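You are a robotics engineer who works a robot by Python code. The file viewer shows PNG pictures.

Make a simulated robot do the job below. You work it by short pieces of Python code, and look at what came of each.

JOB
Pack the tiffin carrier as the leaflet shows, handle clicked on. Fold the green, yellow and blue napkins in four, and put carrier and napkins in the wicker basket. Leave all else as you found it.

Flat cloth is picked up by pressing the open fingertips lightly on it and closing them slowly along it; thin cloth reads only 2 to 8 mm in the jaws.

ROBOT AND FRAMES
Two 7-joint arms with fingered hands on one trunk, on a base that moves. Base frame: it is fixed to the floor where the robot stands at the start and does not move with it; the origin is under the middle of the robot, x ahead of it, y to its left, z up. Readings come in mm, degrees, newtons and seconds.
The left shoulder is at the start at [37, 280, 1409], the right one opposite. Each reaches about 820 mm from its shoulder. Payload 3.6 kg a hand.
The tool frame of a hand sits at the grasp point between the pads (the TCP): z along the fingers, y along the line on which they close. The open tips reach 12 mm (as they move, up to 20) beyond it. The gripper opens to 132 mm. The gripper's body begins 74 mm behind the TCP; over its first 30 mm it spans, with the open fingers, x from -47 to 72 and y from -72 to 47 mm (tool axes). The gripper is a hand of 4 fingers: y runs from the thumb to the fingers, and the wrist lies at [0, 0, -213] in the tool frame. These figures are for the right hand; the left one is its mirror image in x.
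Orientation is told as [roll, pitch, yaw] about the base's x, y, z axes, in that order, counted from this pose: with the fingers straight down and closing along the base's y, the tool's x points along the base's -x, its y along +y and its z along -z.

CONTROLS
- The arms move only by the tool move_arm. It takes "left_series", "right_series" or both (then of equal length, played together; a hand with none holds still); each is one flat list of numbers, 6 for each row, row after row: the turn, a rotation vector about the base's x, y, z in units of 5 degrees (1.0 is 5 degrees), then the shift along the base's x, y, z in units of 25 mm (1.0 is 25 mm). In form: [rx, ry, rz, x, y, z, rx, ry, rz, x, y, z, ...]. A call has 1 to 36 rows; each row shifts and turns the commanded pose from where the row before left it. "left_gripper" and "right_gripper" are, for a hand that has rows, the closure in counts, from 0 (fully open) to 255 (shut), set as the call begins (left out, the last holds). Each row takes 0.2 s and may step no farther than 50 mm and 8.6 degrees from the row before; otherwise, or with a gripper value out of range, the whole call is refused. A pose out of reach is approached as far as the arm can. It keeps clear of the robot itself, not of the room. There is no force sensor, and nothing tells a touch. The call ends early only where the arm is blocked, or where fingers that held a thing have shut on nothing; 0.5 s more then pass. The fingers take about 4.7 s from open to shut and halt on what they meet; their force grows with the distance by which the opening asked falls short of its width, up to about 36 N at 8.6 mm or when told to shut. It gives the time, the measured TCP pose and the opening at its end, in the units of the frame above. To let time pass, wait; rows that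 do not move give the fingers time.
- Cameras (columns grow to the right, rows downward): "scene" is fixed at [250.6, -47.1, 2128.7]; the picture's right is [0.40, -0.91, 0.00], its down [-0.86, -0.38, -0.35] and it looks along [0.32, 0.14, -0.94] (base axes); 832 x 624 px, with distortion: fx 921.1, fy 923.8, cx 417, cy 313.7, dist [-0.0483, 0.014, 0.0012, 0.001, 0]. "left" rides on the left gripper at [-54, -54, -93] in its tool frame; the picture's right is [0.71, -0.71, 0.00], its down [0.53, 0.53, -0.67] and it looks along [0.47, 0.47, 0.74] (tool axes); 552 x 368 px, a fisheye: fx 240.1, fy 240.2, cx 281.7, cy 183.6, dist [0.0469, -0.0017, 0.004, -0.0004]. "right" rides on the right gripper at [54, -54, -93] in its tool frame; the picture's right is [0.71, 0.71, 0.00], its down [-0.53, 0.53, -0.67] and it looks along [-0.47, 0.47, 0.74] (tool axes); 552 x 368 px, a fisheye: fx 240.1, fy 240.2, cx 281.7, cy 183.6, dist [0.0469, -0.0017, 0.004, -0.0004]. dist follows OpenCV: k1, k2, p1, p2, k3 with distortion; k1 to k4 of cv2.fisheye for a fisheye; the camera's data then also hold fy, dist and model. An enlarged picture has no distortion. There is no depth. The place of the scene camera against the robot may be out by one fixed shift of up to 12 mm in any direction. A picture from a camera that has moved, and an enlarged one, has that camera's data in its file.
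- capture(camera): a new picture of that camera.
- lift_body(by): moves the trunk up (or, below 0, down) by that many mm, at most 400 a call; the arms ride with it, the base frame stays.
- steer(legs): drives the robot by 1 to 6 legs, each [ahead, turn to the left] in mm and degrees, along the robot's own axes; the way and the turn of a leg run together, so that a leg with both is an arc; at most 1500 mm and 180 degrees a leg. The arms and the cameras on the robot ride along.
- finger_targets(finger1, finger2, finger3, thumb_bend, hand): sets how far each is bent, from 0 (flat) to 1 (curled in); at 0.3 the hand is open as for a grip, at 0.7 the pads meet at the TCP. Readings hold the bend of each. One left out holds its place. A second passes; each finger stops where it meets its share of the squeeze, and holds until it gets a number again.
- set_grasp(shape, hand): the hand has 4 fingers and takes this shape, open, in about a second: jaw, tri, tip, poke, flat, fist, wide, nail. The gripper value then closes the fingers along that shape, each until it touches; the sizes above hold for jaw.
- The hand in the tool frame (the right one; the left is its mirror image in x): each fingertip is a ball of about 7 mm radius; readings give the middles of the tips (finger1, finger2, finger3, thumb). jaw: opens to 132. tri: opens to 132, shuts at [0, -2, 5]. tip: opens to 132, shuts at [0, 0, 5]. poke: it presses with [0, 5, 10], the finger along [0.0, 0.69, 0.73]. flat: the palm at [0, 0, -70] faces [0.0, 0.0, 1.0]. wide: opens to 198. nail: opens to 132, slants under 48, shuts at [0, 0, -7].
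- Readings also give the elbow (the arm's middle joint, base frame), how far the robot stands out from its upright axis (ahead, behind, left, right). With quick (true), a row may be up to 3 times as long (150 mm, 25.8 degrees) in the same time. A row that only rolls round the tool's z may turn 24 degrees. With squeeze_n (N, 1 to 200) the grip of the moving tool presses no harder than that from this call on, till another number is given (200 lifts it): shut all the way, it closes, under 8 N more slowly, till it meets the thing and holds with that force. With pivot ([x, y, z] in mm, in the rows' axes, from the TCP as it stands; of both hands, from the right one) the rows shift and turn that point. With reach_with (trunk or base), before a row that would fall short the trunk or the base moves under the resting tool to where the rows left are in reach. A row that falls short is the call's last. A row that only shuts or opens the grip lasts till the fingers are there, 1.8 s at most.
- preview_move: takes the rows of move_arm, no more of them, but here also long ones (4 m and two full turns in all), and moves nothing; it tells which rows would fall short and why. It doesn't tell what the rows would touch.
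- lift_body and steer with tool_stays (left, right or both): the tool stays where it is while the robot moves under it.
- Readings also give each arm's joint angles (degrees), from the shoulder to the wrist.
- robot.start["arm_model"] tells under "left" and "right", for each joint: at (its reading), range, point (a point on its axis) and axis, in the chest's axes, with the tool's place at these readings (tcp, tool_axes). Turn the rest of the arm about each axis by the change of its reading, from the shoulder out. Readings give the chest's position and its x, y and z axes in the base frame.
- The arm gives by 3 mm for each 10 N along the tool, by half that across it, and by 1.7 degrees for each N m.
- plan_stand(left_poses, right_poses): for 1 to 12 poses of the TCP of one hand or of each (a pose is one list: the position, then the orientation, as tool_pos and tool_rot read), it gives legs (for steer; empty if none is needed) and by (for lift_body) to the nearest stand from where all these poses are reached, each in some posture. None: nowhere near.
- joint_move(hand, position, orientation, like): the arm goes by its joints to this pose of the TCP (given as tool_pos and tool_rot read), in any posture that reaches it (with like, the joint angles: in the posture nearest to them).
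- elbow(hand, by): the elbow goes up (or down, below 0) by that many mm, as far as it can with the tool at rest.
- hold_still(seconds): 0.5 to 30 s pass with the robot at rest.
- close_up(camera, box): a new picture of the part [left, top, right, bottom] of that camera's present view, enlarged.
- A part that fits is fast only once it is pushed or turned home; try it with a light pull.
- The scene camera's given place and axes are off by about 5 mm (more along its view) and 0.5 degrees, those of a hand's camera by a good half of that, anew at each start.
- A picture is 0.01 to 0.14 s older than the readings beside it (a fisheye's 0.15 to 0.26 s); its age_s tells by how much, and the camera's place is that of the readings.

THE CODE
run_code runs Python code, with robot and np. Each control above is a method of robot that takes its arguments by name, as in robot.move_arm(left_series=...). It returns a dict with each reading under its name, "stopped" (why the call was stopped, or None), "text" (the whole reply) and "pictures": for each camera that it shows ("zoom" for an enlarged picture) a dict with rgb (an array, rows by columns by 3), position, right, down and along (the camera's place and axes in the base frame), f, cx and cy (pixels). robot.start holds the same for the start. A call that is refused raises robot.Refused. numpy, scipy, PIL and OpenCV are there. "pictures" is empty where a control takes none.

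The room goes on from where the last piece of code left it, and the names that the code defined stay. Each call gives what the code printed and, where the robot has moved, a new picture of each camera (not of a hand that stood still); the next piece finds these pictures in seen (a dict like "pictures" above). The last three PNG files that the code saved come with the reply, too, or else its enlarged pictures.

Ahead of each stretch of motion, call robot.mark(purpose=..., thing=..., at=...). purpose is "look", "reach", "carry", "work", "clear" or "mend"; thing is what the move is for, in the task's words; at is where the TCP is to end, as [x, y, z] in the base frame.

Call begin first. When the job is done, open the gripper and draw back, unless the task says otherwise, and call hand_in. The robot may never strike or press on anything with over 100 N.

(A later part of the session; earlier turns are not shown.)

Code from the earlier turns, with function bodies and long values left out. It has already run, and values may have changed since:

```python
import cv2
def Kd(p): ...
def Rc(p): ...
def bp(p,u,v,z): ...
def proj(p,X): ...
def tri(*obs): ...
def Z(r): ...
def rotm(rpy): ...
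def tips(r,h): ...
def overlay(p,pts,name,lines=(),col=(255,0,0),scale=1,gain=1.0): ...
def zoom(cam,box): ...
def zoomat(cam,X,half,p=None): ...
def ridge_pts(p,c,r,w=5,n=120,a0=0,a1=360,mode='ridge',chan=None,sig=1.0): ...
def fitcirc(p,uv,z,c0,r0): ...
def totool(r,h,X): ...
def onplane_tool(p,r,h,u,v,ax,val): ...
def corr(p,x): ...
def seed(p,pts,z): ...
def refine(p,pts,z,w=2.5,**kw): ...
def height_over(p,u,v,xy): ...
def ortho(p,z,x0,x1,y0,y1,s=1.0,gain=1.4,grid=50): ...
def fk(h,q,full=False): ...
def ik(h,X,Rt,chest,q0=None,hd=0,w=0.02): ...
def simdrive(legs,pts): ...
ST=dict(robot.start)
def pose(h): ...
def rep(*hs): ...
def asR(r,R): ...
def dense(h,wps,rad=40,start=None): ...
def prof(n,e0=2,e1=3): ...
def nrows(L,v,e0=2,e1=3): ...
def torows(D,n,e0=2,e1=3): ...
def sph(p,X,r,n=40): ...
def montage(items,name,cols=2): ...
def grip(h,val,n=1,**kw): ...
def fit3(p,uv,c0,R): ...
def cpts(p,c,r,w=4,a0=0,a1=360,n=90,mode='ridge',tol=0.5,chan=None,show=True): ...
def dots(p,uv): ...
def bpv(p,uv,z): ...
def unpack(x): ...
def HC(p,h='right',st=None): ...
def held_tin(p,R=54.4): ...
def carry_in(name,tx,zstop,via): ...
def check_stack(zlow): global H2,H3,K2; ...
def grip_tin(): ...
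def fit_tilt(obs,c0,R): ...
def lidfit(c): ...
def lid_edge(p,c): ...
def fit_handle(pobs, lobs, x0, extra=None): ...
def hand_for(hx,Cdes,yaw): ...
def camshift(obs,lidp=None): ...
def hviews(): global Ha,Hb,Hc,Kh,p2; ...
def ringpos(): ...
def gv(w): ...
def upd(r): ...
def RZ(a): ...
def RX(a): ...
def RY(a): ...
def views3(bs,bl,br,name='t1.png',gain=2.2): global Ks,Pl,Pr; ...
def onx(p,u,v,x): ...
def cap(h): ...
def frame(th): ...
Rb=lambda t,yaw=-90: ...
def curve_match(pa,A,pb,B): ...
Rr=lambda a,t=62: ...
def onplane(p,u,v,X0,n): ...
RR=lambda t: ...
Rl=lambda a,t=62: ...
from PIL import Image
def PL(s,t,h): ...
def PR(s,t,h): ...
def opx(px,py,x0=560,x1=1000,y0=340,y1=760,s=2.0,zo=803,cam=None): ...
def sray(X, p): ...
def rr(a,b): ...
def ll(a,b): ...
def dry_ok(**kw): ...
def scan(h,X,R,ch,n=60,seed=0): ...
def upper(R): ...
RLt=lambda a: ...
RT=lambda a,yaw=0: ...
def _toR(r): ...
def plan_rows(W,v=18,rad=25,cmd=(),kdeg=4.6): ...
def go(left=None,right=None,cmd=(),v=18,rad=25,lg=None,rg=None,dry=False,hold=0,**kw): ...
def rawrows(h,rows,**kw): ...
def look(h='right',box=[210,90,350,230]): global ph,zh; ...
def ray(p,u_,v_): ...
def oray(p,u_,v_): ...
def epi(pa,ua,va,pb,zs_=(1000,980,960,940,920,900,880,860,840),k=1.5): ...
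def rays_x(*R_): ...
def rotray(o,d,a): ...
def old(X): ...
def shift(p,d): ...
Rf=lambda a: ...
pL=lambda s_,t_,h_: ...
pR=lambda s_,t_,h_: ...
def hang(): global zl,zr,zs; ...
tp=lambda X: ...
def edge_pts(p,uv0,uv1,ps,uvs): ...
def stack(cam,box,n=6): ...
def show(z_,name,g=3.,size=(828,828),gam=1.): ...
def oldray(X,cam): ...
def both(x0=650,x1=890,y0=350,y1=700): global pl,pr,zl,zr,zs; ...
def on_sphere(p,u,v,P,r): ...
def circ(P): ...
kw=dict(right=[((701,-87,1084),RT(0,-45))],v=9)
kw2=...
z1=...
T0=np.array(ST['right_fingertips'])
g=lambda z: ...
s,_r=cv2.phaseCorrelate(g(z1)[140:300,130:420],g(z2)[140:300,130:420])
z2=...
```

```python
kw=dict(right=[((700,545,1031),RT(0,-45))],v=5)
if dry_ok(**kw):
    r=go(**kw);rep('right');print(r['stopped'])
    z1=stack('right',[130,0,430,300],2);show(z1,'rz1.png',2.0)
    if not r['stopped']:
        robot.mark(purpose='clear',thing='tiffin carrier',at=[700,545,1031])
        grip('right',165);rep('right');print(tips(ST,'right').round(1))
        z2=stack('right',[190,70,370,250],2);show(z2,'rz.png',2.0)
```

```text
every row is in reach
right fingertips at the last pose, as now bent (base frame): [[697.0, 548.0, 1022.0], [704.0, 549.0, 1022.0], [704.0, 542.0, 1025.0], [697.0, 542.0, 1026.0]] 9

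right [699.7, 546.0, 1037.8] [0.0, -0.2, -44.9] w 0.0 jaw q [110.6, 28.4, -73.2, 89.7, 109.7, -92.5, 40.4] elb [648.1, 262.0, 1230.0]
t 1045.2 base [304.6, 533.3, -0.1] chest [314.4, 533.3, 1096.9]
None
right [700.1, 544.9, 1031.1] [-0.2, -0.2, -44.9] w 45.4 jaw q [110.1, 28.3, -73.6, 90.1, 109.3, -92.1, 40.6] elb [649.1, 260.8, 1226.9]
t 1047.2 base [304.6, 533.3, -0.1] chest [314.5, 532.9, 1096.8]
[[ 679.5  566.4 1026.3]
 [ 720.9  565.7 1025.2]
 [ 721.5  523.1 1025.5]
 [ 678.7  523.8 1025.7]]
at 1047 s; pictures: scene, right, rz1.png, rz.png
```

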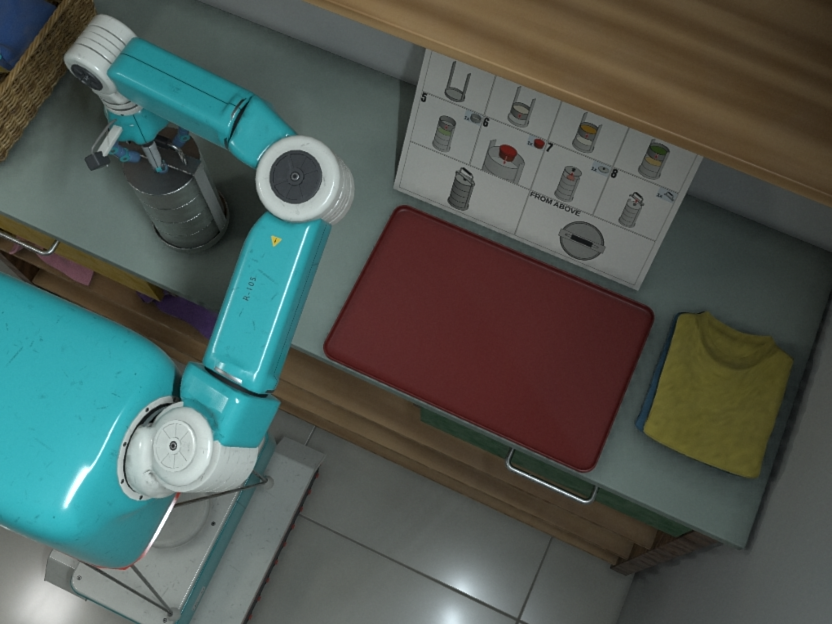

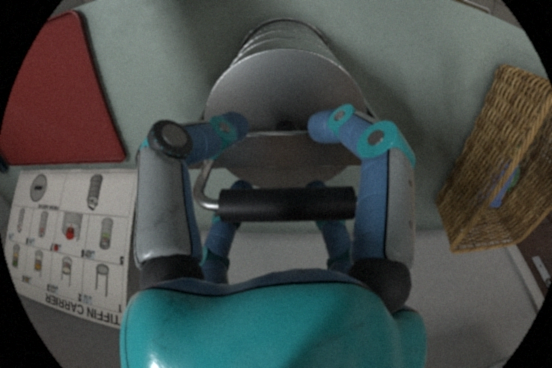

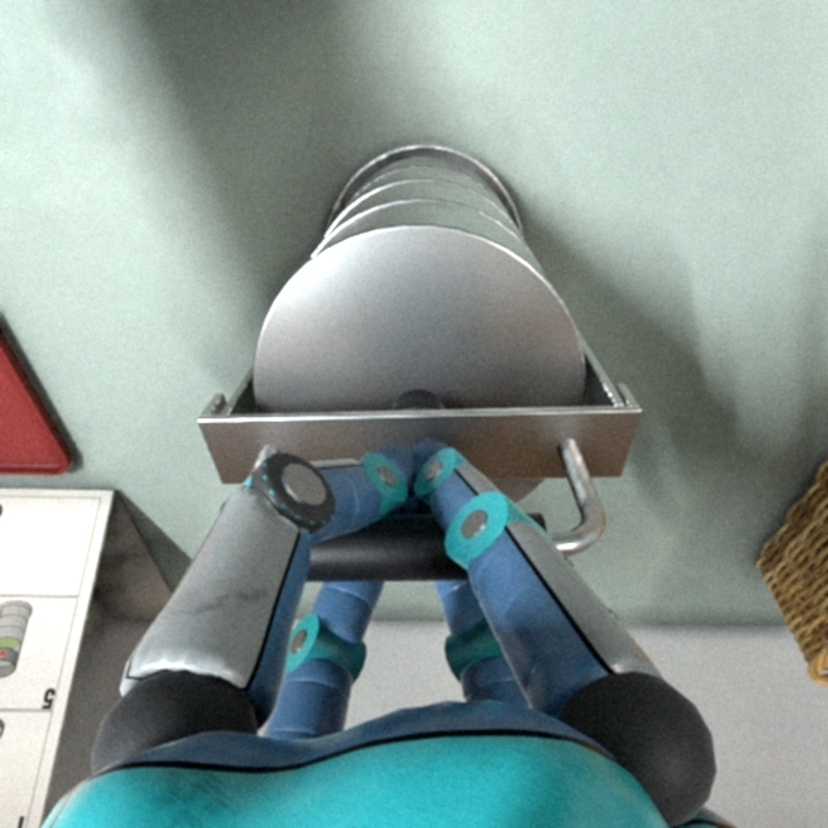

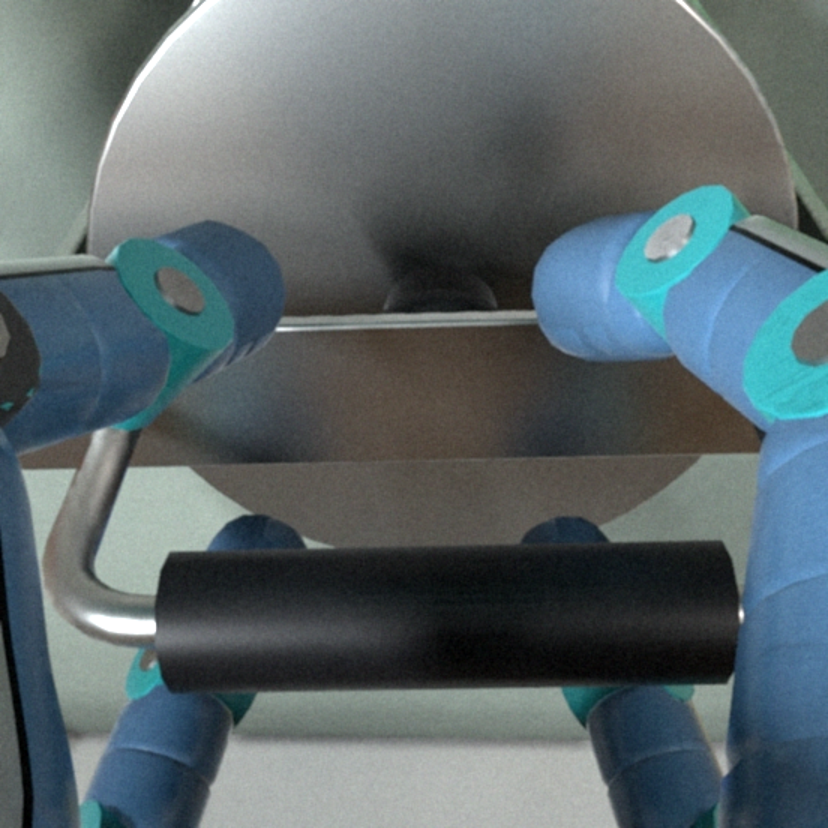

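```python
for z in (1040,1043,1046,1049):
    a=bp(z2,157/1.5,622/1.5,z);b=bp(z2,740/1.5,611/1.5,z);print(z,((a+b)/2).round(1),np.linalg.norm(a-b).round(1),np.degrees(np.arctan2(*(b-a)[[1,0]])).round(1))
a=bp(z1,300/1.5,0/1.5,1046)
zs=zoom('scene',[80,110,280,260]);print(zs['rgb'].shape);show(zs,'sz.png',1.8,size=(832,624))
```

```text
1040 [ 712.2  548.5 1040. ] 72.1 92.0
1043 [ 709.   548.4 1043. ] 69.5 92.0
1046 [ 705.7  548.3 1046. ] 67.0 92.0
1049 [ 702.5  548.2 1049. ] 64.4 92.0
(627, 832, 3)
at 1047 s; pictures: sz.png
```

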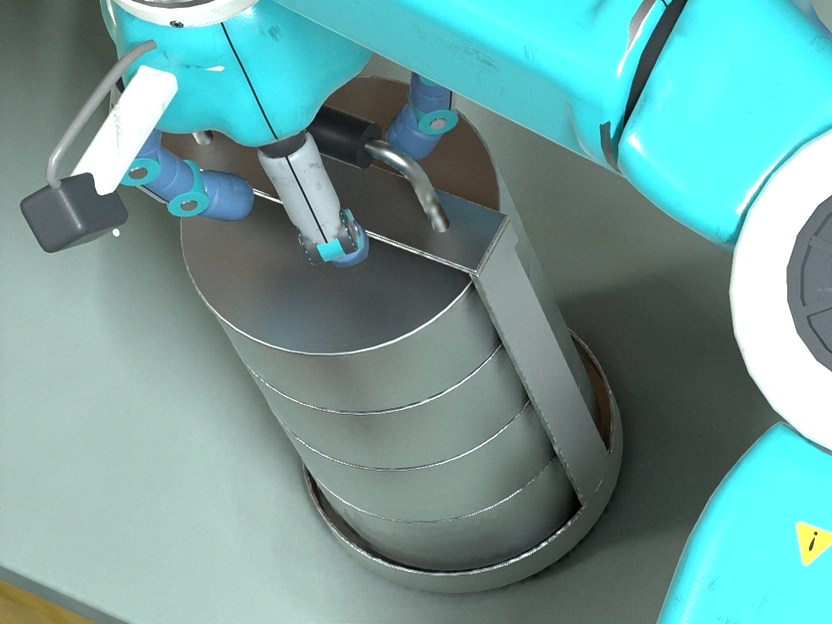

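```python
kw=dict(right=[((703.5,546,1045),RT(0,-45)),((703.5,546,1090),RT(0,-45)),((685,400,1100),RT(0,-45)),((630,215,1070),RT(0,-45))],
        left=[((690,815,1088),Rb(0,-45)),((692,805,1095),Rb(0,-45)),((698,690,1100),Rb(0,-45)),((705,548,1090),Rb(0,-43))],v=22,rad=12)
if dry_ok(**kw):
    robot.mark(purpose='reach',thing='tiffin carrier',at=[705,548,1090])
    go(**kw);rep();T=tips(ST,'left');print(T.round(1))
    pl=cap('left');Image.fromarray(np.clip(pl['rgb']*1.8,0,255).astype('uint8')).resize((1104,736)).save('h.png')
    z2=stack('left',[170,40,390,260],3);show(z2,'lz.png',2.0)
    zs=zoom('scene',[80,110,280,260]);show(zs,'sz.png',1.8,size=(832,624))
```

```text
every row is in reach
left fingertips at the last pose, as now bent (base frame): [[727.0, 528.0, 1085.0], [725.0, 569.0, 1085.0], [684.0, 569.0, 1085.0], [685.0, 526.0, 1085.0]]
right fingertips at the last pose, as now bent (base frame): [[609.0, 237.0, 1065.0], [651.0, 237.0, 1064.0], [651.0, 195.0, 1065.0], [609.0, 194.0, 1065.0]] 21

left [705.2, 548.5, 1089.6] [-0.1, -0.2, -43.1] w 45.6 jaw q [123.4, 35.6, -84.6, 88.5, -56.4, 87.8, -56.5] elb [613.9, 824.0, 1298.0]
right [629.9, 216.1, 1070.2] [0.3, 0.1, -44.9] w 45.4 jaw q [94.7, 91.6, -60.3, 126.5, 119.8, -99.5, 15.2] elb [467.0, -17.0, 1220.9]
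t 1051.9 base [304.6, 533.3, -0.1] chest [314.3, 532.9, 1097.2]
[[ 726.   528.7 1084.7]
 [ 725.1  569.4 1084.7]
 [ 683.2  568.8 1085.1]
 [ 684.6  526.9 1085.6]]
at 1052 s; pictures: scene, right, left, h.png, lz.png, sz.png
```

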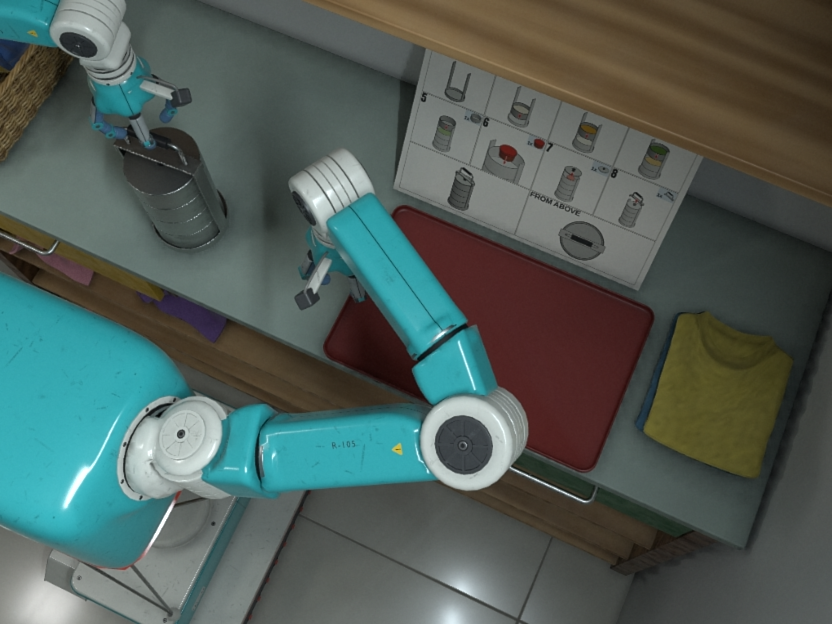

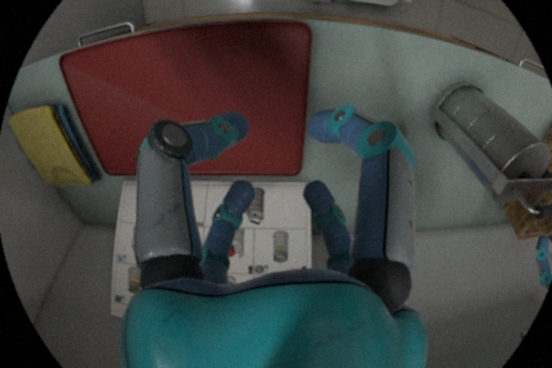

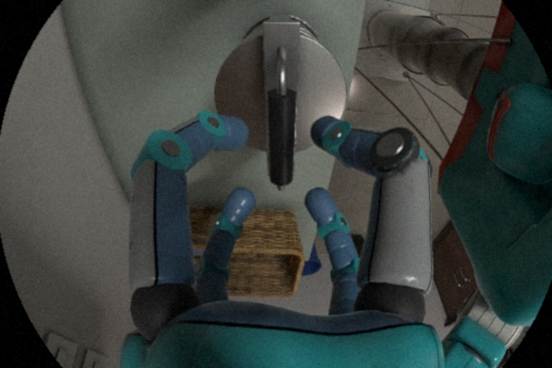

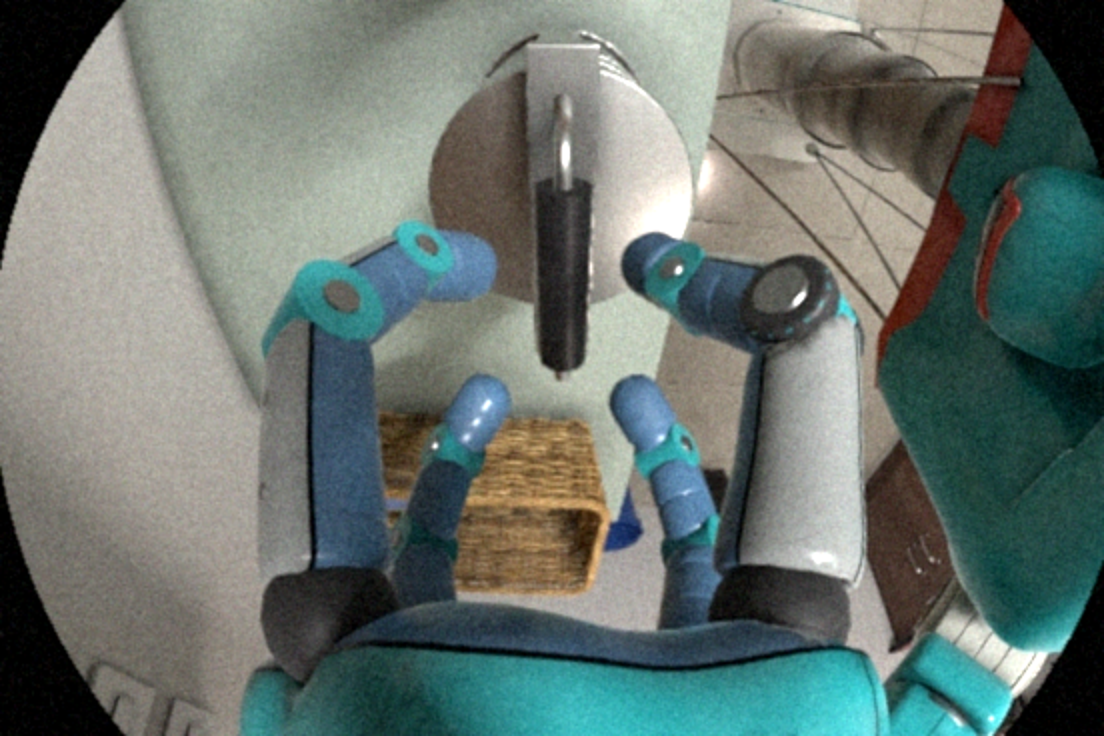

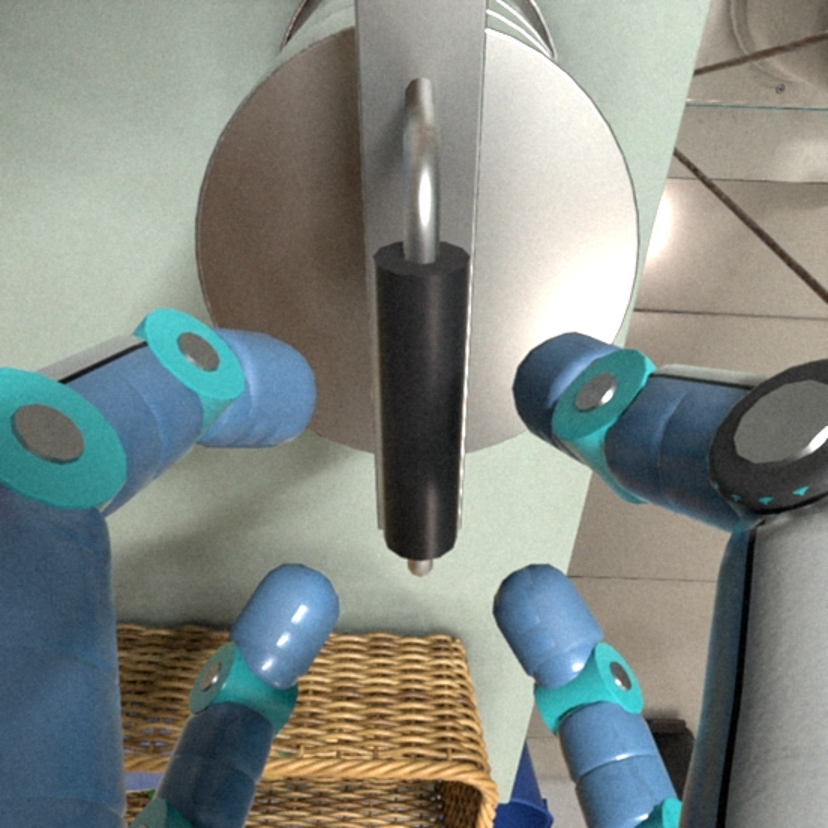

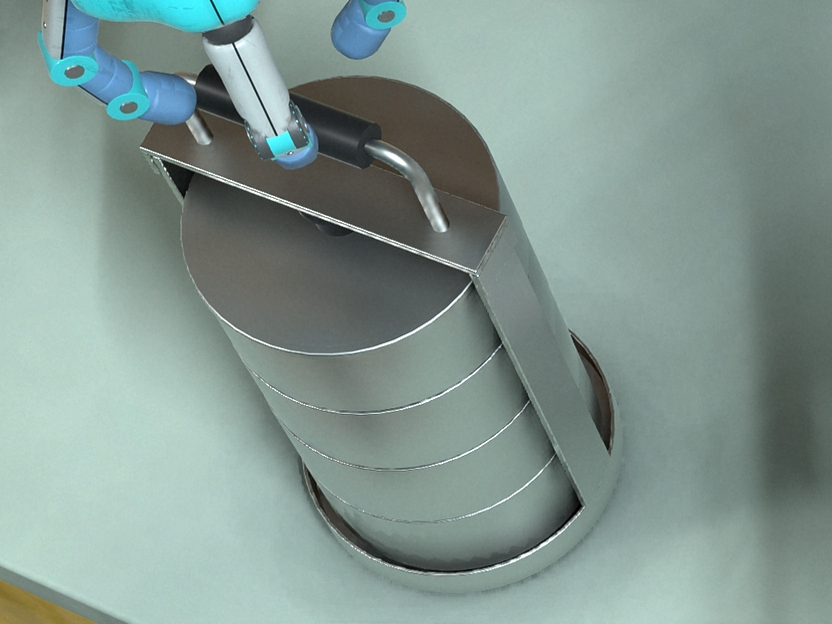

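```python
for z in (1043,1046,1049,1052):
    a=bp(z2,422/1.5,259/1.5,z);b=bp(z2,420/1.5,535/1.5,z);print(z,((a+b)/2).round(1),np.linalg.norm(a-b).round(1),np.degrees(np.arctan2(*(b-a)[[1,0]])).round(1),'dia',(95/1.5/z2['f']*((a-z2['position'])@z2['along'])).round(1))
obs=[(260,388),(295,606),(537,606),(572,388)]
C=np.array([bp(z2,u/1.5,v/1.5,T[i][2]) for i,(u,v) in enumerate(obs)]);print(C.round(1),C.mean(0).round(1),(C-T).mean(0).round(1))
print('plate near end',bp(pl,563/2,44/2,1010).round(1))
```

```text
1043 [ 704.8  558.8 1043. ] 67.1 91.6 dia 17.6
1046 [ 704.8  556.9 1046. ] 65.6 91.6 dia 17.2
1049 [ 704.9  555.1 1049. ] 64.2 91.6 dia 16.8
1052 [ 705.   553.3 1052. ] 62.8 91.6 dia 16.4
[[ 729.3  529.3 1084.7]
 [ 727.7  575.1 1084.7]
 [ 682.6  573.  1085.1]
 [ 683.8  527.2 1085.6]] [ 705.9  551.1 1085. ] [1.1 2.7 0. ]
plate near end [ 707.5  485.  1010. ]
at 1052 s; pictures: none, as the robot has not moved
```

```python
kw=dict(left=[((704.5,551.5,1075),Rb(0,-43.4)),((704.5,551.5,1031),Rb(0,-43.4))],v=10,rad=4)
if dry_ok(**kw):
    robot.mark(purpose='reach',thing='tiffin carrier',at=[704.5,551.5,1031])
    r=go(**kw);rep('left')
    z1=stack('left',[170,40,390,260],2);show(z1,'lz1.png',2.0)
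    if not r['stopped'] and abs(ST['left_tool_pos'][2]-1031)<1.5:
        grip('left',255,squeeze_n=40);rep('left');print(tips(ST,'left').round(1))
        z2=stack('left',[170,40,390,260],2);show(z2,'lz.png',2.0)
```

```text
every row is in reach
left fingertips at the last pose, as now bent (base frame): [[726.0, 531.0, 1026.0], [725.0, 572.0, 1026.0], [683.0, 572.0, 1026.0], [684.0, 529.0, 1026.0]] 8

left [704.5, 551.2, 1030.6] [0.1, 0.3, -43.1] w 45.6 jaw q [119.7, 35.2, -88.3, 94.2, -60.2, 81.1, -53.8] elb [625.9, 827.0, 1277.1]
t 1053.8 base [304.6, 533.3, -0.1] chest [314.5, 532.9, 1096.5]
left [704.4, 551.2, 1030.6] [0.1, 0.3, -43.1] w 0.0 jaw q [119.7, 35.1, -88.3, 94.2, -60.2, 81.1, -53.8] elb [625.9, 827.0, 1277.1]
t 1055.9 base [304.6, 533.3, -0.1] chest [314.5, 532.9, 1096.5]
[[ 710.3  545.1 1022.6]
 [ 709.7  556.4 1024.4]
 [ 697.7  557.8 1023.3]
 [ 700.5  546.8 1023.5]]
at 1056 s; pictures: scene, left, lz1.png, lz.png
```

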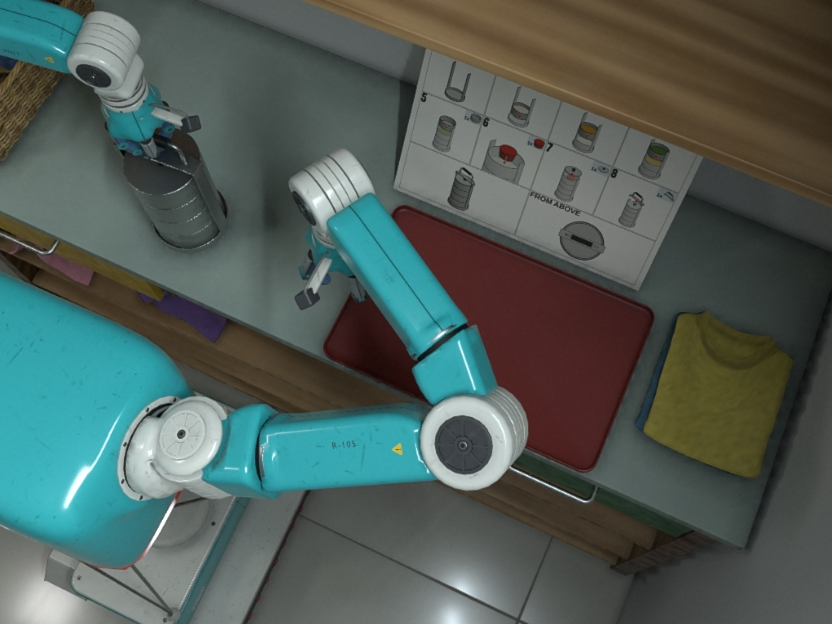

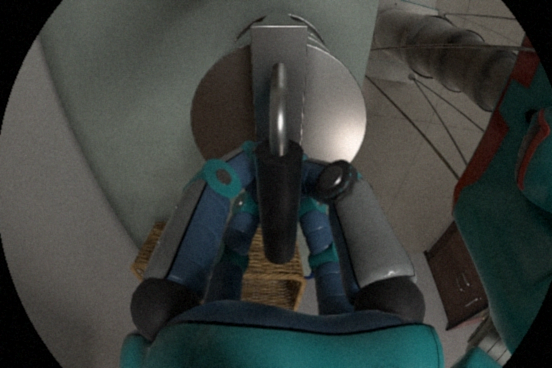

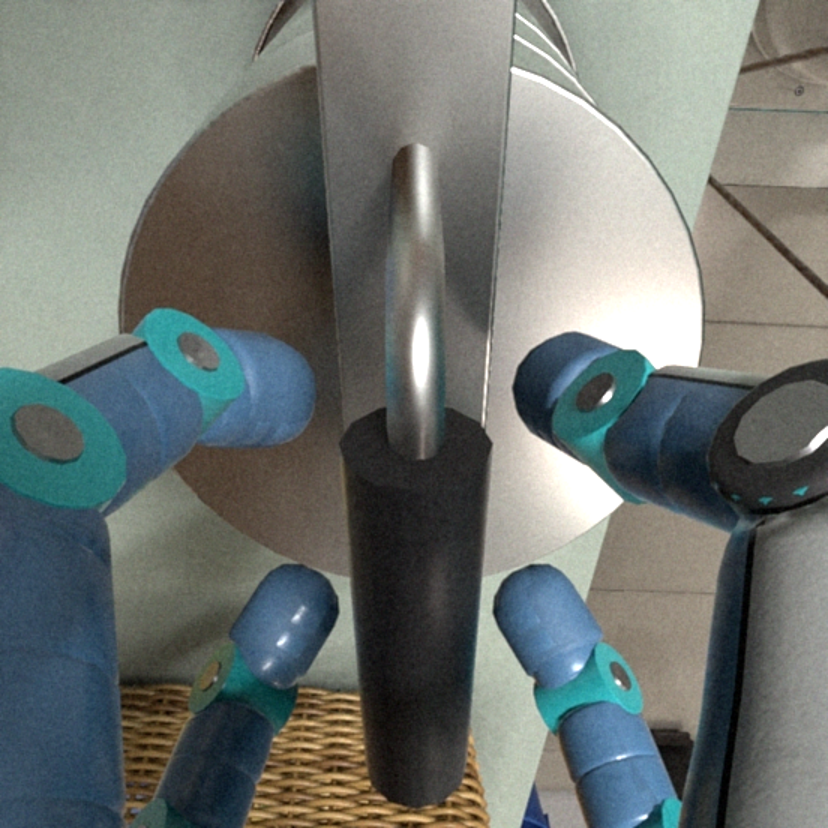

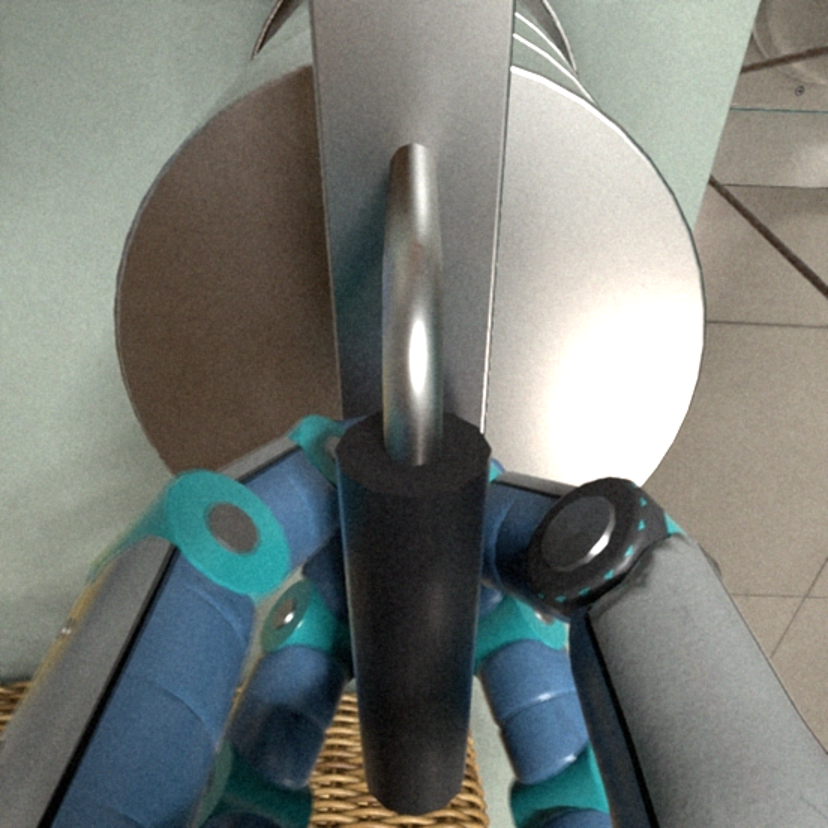

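```python
R1=Rb(12,-43.4)
kw=dict(left=[((708.2,551.3,1031.5),R1),((708.2,551.3,1066),R1)],v=7,rad=1)
if dry_ok(**kw):
    robot.mark(purpose='carry',thing='tiffin carrier',at=[708.2,551.3,1066])
    r=go(**kw);rep('left');print(tips(ST,'left').round(1),ST['left_bend'],r['stopped'])
    pl=cap('left');z1=stack('left',[150,0,410,260],2);show(z1,'lz.png',2.0)
    zr=stack('right',[410,60,552,260],2);print(zr['rgb'].shape);show(zr,'rz.png',2.2,size=(zr['rgb'].shape[1]*2,zr['rgb'].shape[0]*2))
    zs=zoom('scene',[80,110,280,260]);show(zs,'sz.png',1.8,size=(832,624))
```

```text
every row is in reach
left fingertips at the last pose, as now bent (base frame): [[716.0, 546.0, 1061.0], [715.0, 556.0, 1063.0], [705.0, 557.0, 1059.0], [707.0, 548.0, 1060.0]] 15

left [709.6, 550.6, 1066.0] [8.3, -8.6, -44.2] w 0.0 jaw q [125.6, 37.8, -87.6, 100.2, -67.2, 79.3, -48.2] elb [605.9, 833.0, 1306.8]
t 1059.7 base [304.6, 533.3, -0.1] chest [315.6, 533.3, 1096.4]
[[ 714.7  547.4 1061.9]
 [ 713.9  553.9 1062.7]
 [ 706.6  553.8 1061. ]
 [ 707.1  547.5 1060.6]] [0.7, 0.71, 0.71, 0.7] None
(552, 552, 3)
at 1061 s; pictures: scene, left, lz.png, rz.png, sz.png
```

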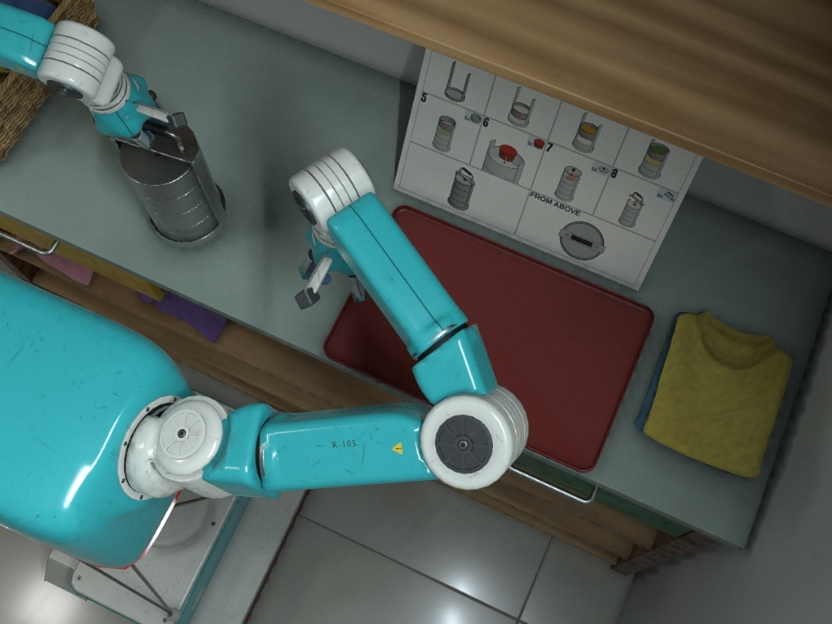

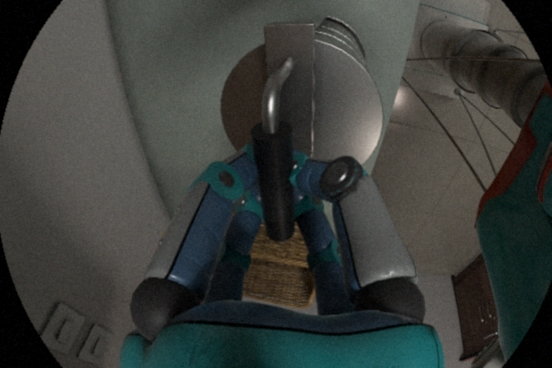

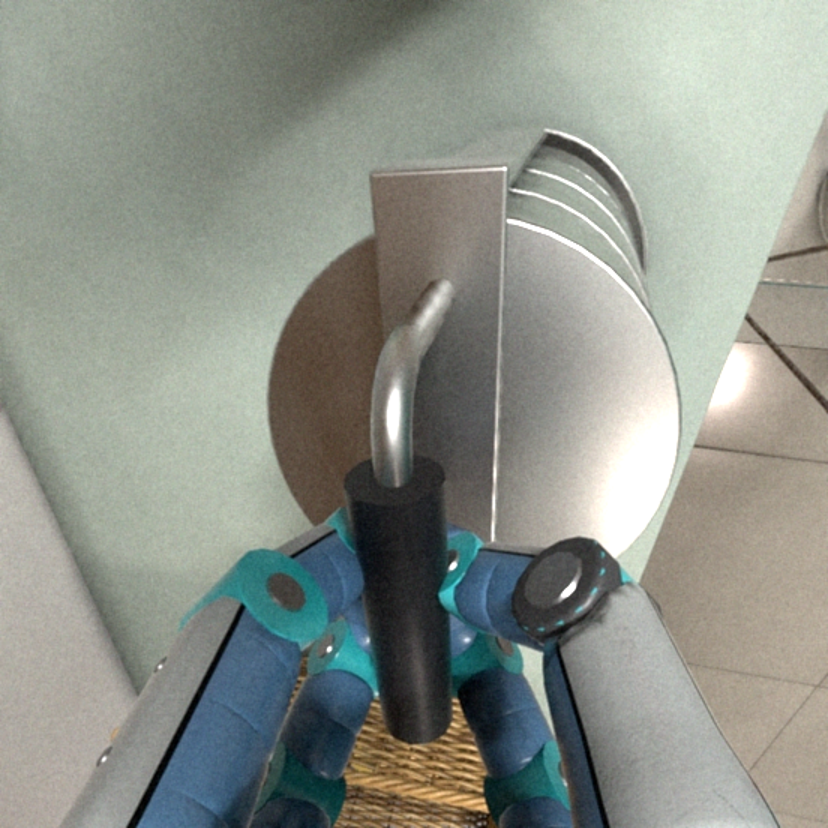

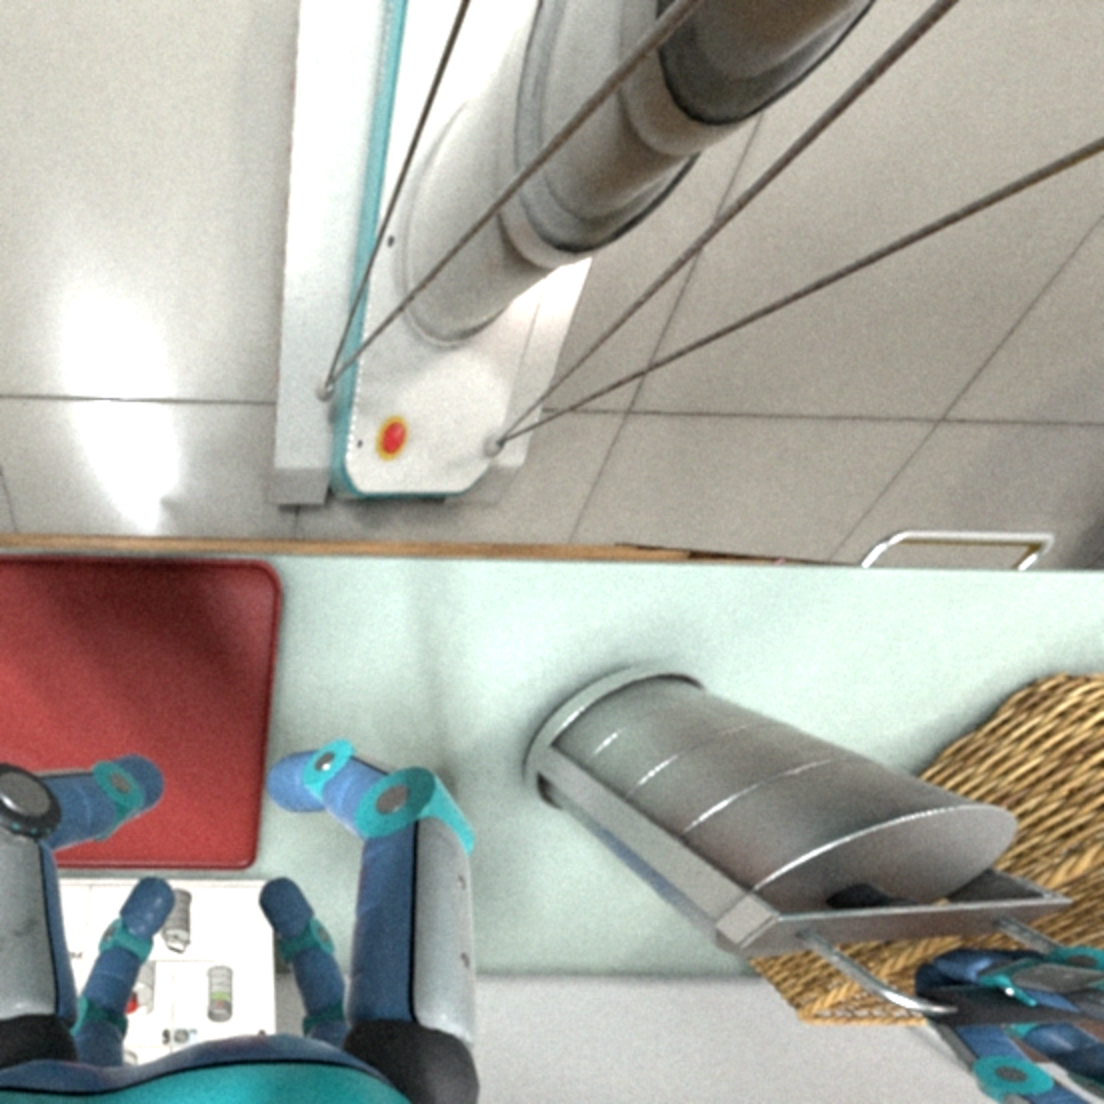

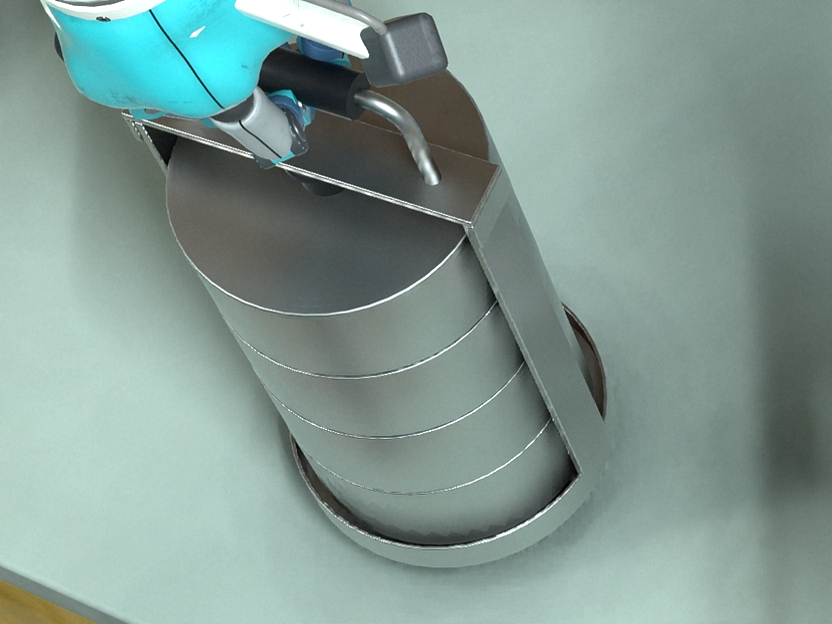

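```python
S=shift(zs,[5,3,0]);ky=627/624
a,ea=tri((S,468,225*ky),(zr,778/2,914/2));b,eb=tri((S,577,472*ky),(zr,552/2,748/2));print(a.round(1),ea,b.round(1),eb)
d=a-b;print('tilt x,y deg',np.degrees(np.arctan2(d[0],d[2])).round(1),np.degrees(np.arctan2(d[1],d[2])).round(1))
# same corners while it stood (scene only, known heights)
for dz in (0,):
    a0=bp(S,474,273*ky,1010);print('stood plate corner',a0.round(1))
    for z in (818,822,826): print('stood rail foot',z,bp(S,580,507*ky,z).round(1))
for dz in (20,24,28):
    print(dz,'plate',(bp(S,468,225*ky,1010+dz)-a0).round(1),'foot',(bp(S,577,472*ky,822+dz)-bp(S,580,507*ky,822)).round(1))
T0=np.array(ST['left_fingertips'])
upd(robot.hold_still(seconds=1.0));print((np.array(ST['left_fingertips'])-T0).round(1))
z2=stack('left',[150,0,410,260],2)
s,_r=cv2.phaseCorrelate(g(z1)[80:330,170:460],g(z2)[80:330,170:460]);print('carrier shift px',s)
```

```text
[ 702.5  491.9 1023.4] [2.4, 2.4] [701.7 493.8 833.9] [2.6, 2.6]
tilt x,y deg 0.2 -0.6
stood plate corner [ 694.9  487.  1010. ]
stood rail foot 818 [697.2 492.  818. ]
stood rail foot 822 [695.8 490.3 822. ]
stood rail foot 826 [694.5 488.7 826. ]
20 plate [ 7.2  1.  20. ] foot [ 5.7 -0.2 20. ]
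24 plate [ 5.6 -0.9 24. ] foot [ 4.4 -1.9 24. ]
28 plate [ 3.9 -2.9 28. ] foot [ 3.  -3.5 28. ]
[[0. 0. 0.]
 [0. 0. 0.]
 [0. 0. 0.]
 [0. 0. 0.]]
carrier shift px (0.8531260936643719, 1.7242301733915326)
at 1063 s; pictures: scene, 1717_zoom.png, 1718_zoom.png
```

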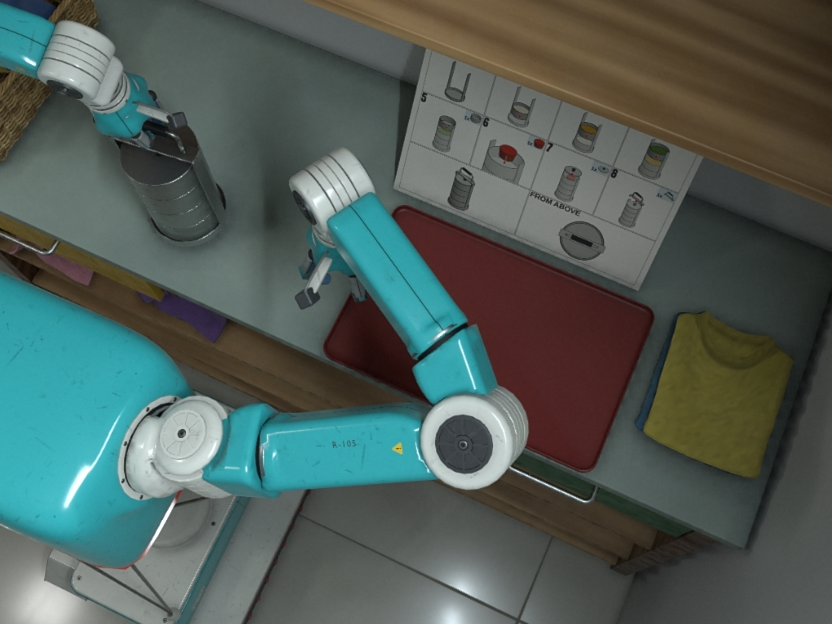

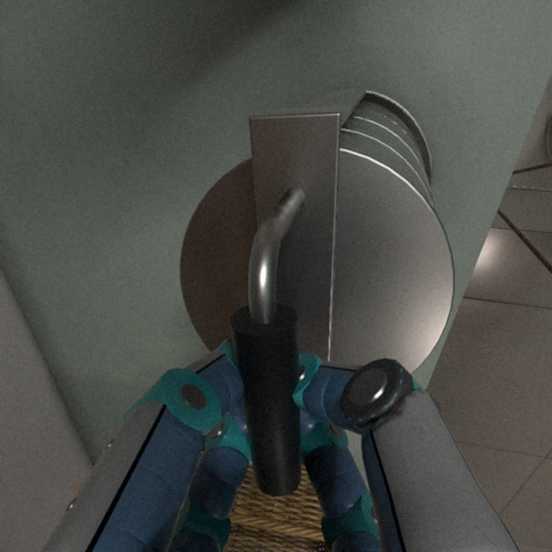

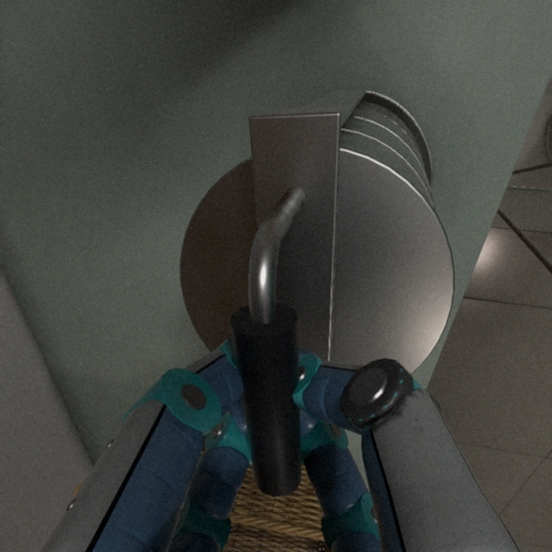

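```python
kw=dict(left=[((708,575,1125),R1),((712,700,1194),R1),((720,900,1194),R1),((729,985,1192),R1)],v=20,rad=50)
if dry_ok(**kw):
    robot.mark(purpose='carry',thing='tiffin carrier',at=[740,985,1050])
    r=go(**kw);rep('left');print(tips(ST,'left').round(1),ST['left_bend'],r['stopped'])
    upd(robot.hold_still(seconds=0.8))
    pl=cap('left');z1=stack('left',[150,0,410,260],2);show(z1,'lz.png',2.0)
    Image.fromarray(np.clip(pl['rgb']*1.9,0,255).astype('uint8')).resize((1104,736)).save('h.png')
    zs=zoom('scene',[0,0,160,120]);show(zs,'sz.png',1.8,size=(832,624))
```

```text
every row is in reach
left fingertips at the last pose, as now bent (base frame): [[733.0, 981.0, 1187.0], [732.0, 988.0, 1189.0], [726.0, 988.0, 1188.0], [726.0, 981.0, 1187.0]] 27

left [728.3, 985.0, 1192.4] [8.4, -8.6, -44.2] w 0.0 jaw q [122.8, 93.4, -86.5, 90.0, -69.1, 105.3, -109.2] elb [444.1, 1072.9, 1263.9]
t 1069.7 base [304.6, 533.3, -0.1] chest [315.2, 533.8, 1096.9]
[[ 733.4  981.8 1188.3]
 [ 732.6  988.3 1189.1]
 [ 725.3  988.2 1187.4]
 [ 725.8  981.9 1187. ]] [0.7, 0.71, 0.71, 0.7] None
at 1071 s; pictures: scene, left, lz.png, h.png, sz.png
```

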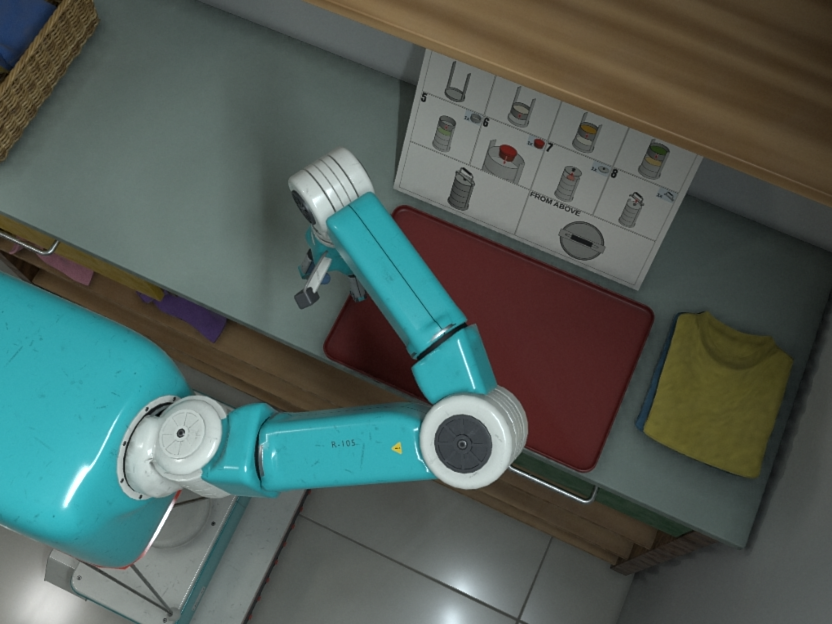

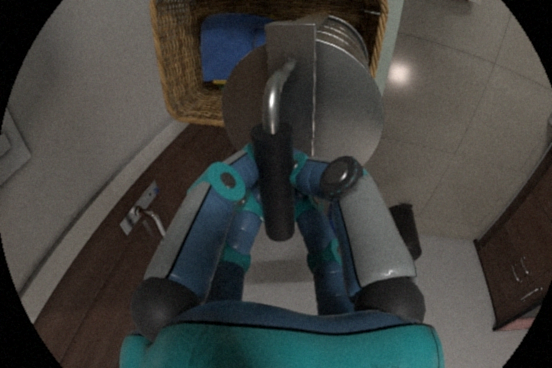

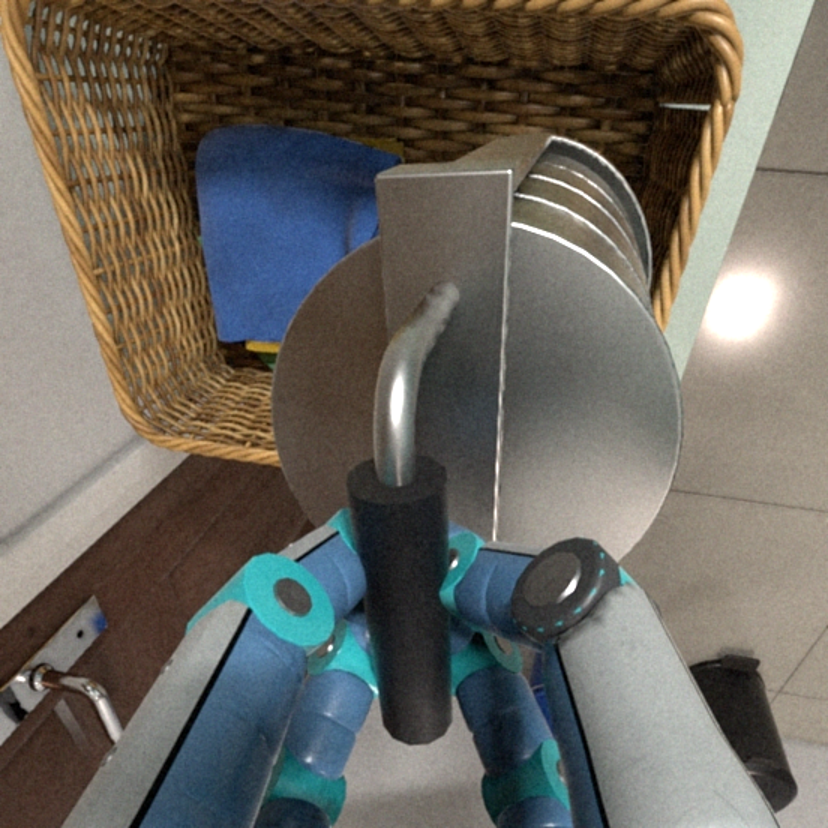

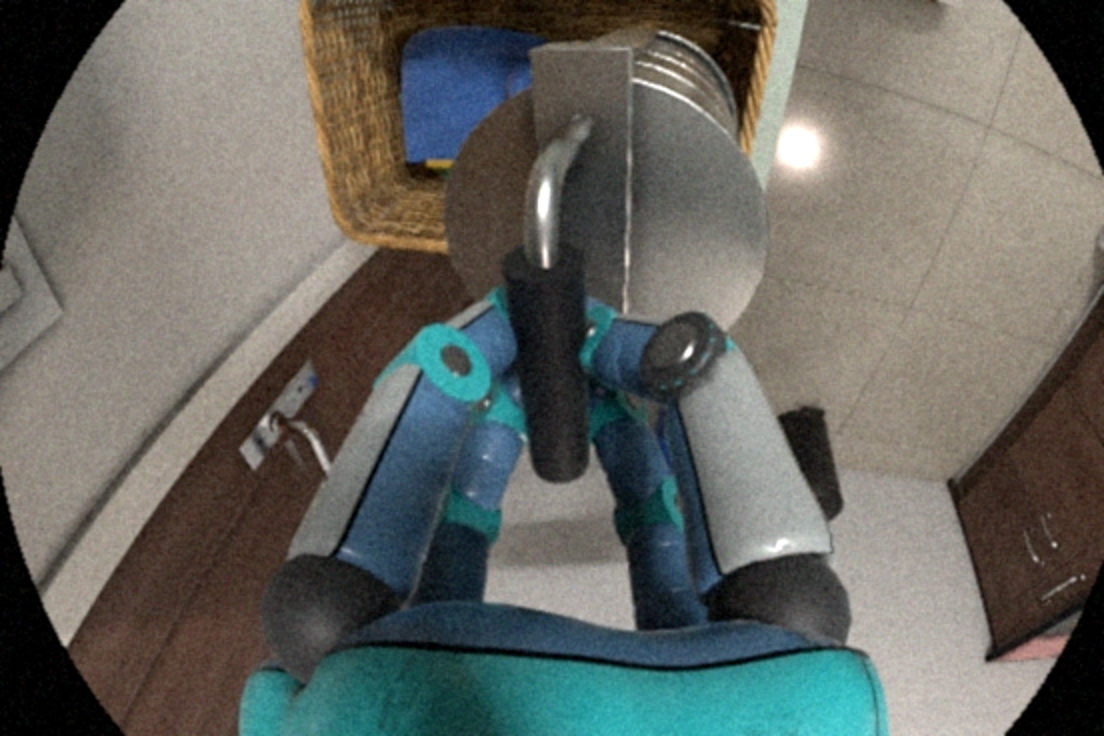

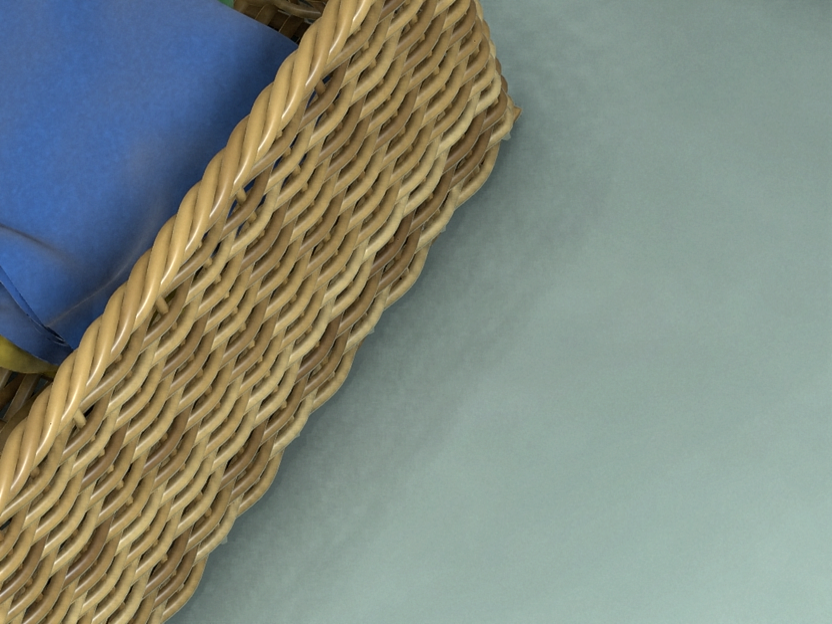

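```python
pts=[(552,137),(590,150),(620,178),(640,215),(651,260)]
for z in (965,970):
    P=np.array([bp(z1,u/1.5,v/1.5,z) for u,v in pts]);print(z,P[:,:2].round(1).tolist())
    from scipy.optimize import least_squares
    s=least_squares(lambda c:np.linalg.norm(P[:,:2]-c,axis=1)-61,[730,985]);print('ring centre',s.x.round(1),np.abs(s.fun).max().round(1))
print('rim inner front',[bp(z1,u/1.5,v/1.5,924).round(0).tolist() for u,v in [(712,100),(690,180),(660,270)]])
print('floor/front wall',[bp(z1,u/1.5,v/1.5,809).round(0).tolist() for u,v in [(655,80),(648,150)]])
print('yellow corner',bp(z1,403/1.5,142/1.5,822).round(0),'blue corner',bp(z1,400/1.5,158/1.5,842).round(0))
print('near rim inner',[bp(z1,u/1.5,v/1.5,924).round(0).tolist() for u,v in [(450,10),(620,18)]],'far rim',bp(z1,230/1.5,446/1.5,924).round(0))
```

```text
965 [[720.7, 921.0], [704.0, 924.7], [689.2, 933.7], [677.2, 946.4], [667.6, 963.3]]
ring centre [726.2 981.9] 0.5
970 [[720.6, 920.9], [704.1, 924.5], [689.5, 933.3], [677.7, 945.8], [668.2, 962.4]]
ring centre [726.6 981.5] 0.5
rim inner front [[654.0, 907.0, 924.0], [654.0, 936.0, 924.0], [656.0, 974.0, 924.0]]
floor/front wall [[670.0, 899.0, 809.0], [665.0, 931.0, 809.0]]
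yellow corner [820. 932. 822.] blue corner [817. 939. 842.]
near rim inner [[775.0, 881.0, 924.0], [700.0, 882.0, 924.0]] far rim [ 928. 1110.  924.]
at 1071 s; pictures: none, as the robot has not moved
```

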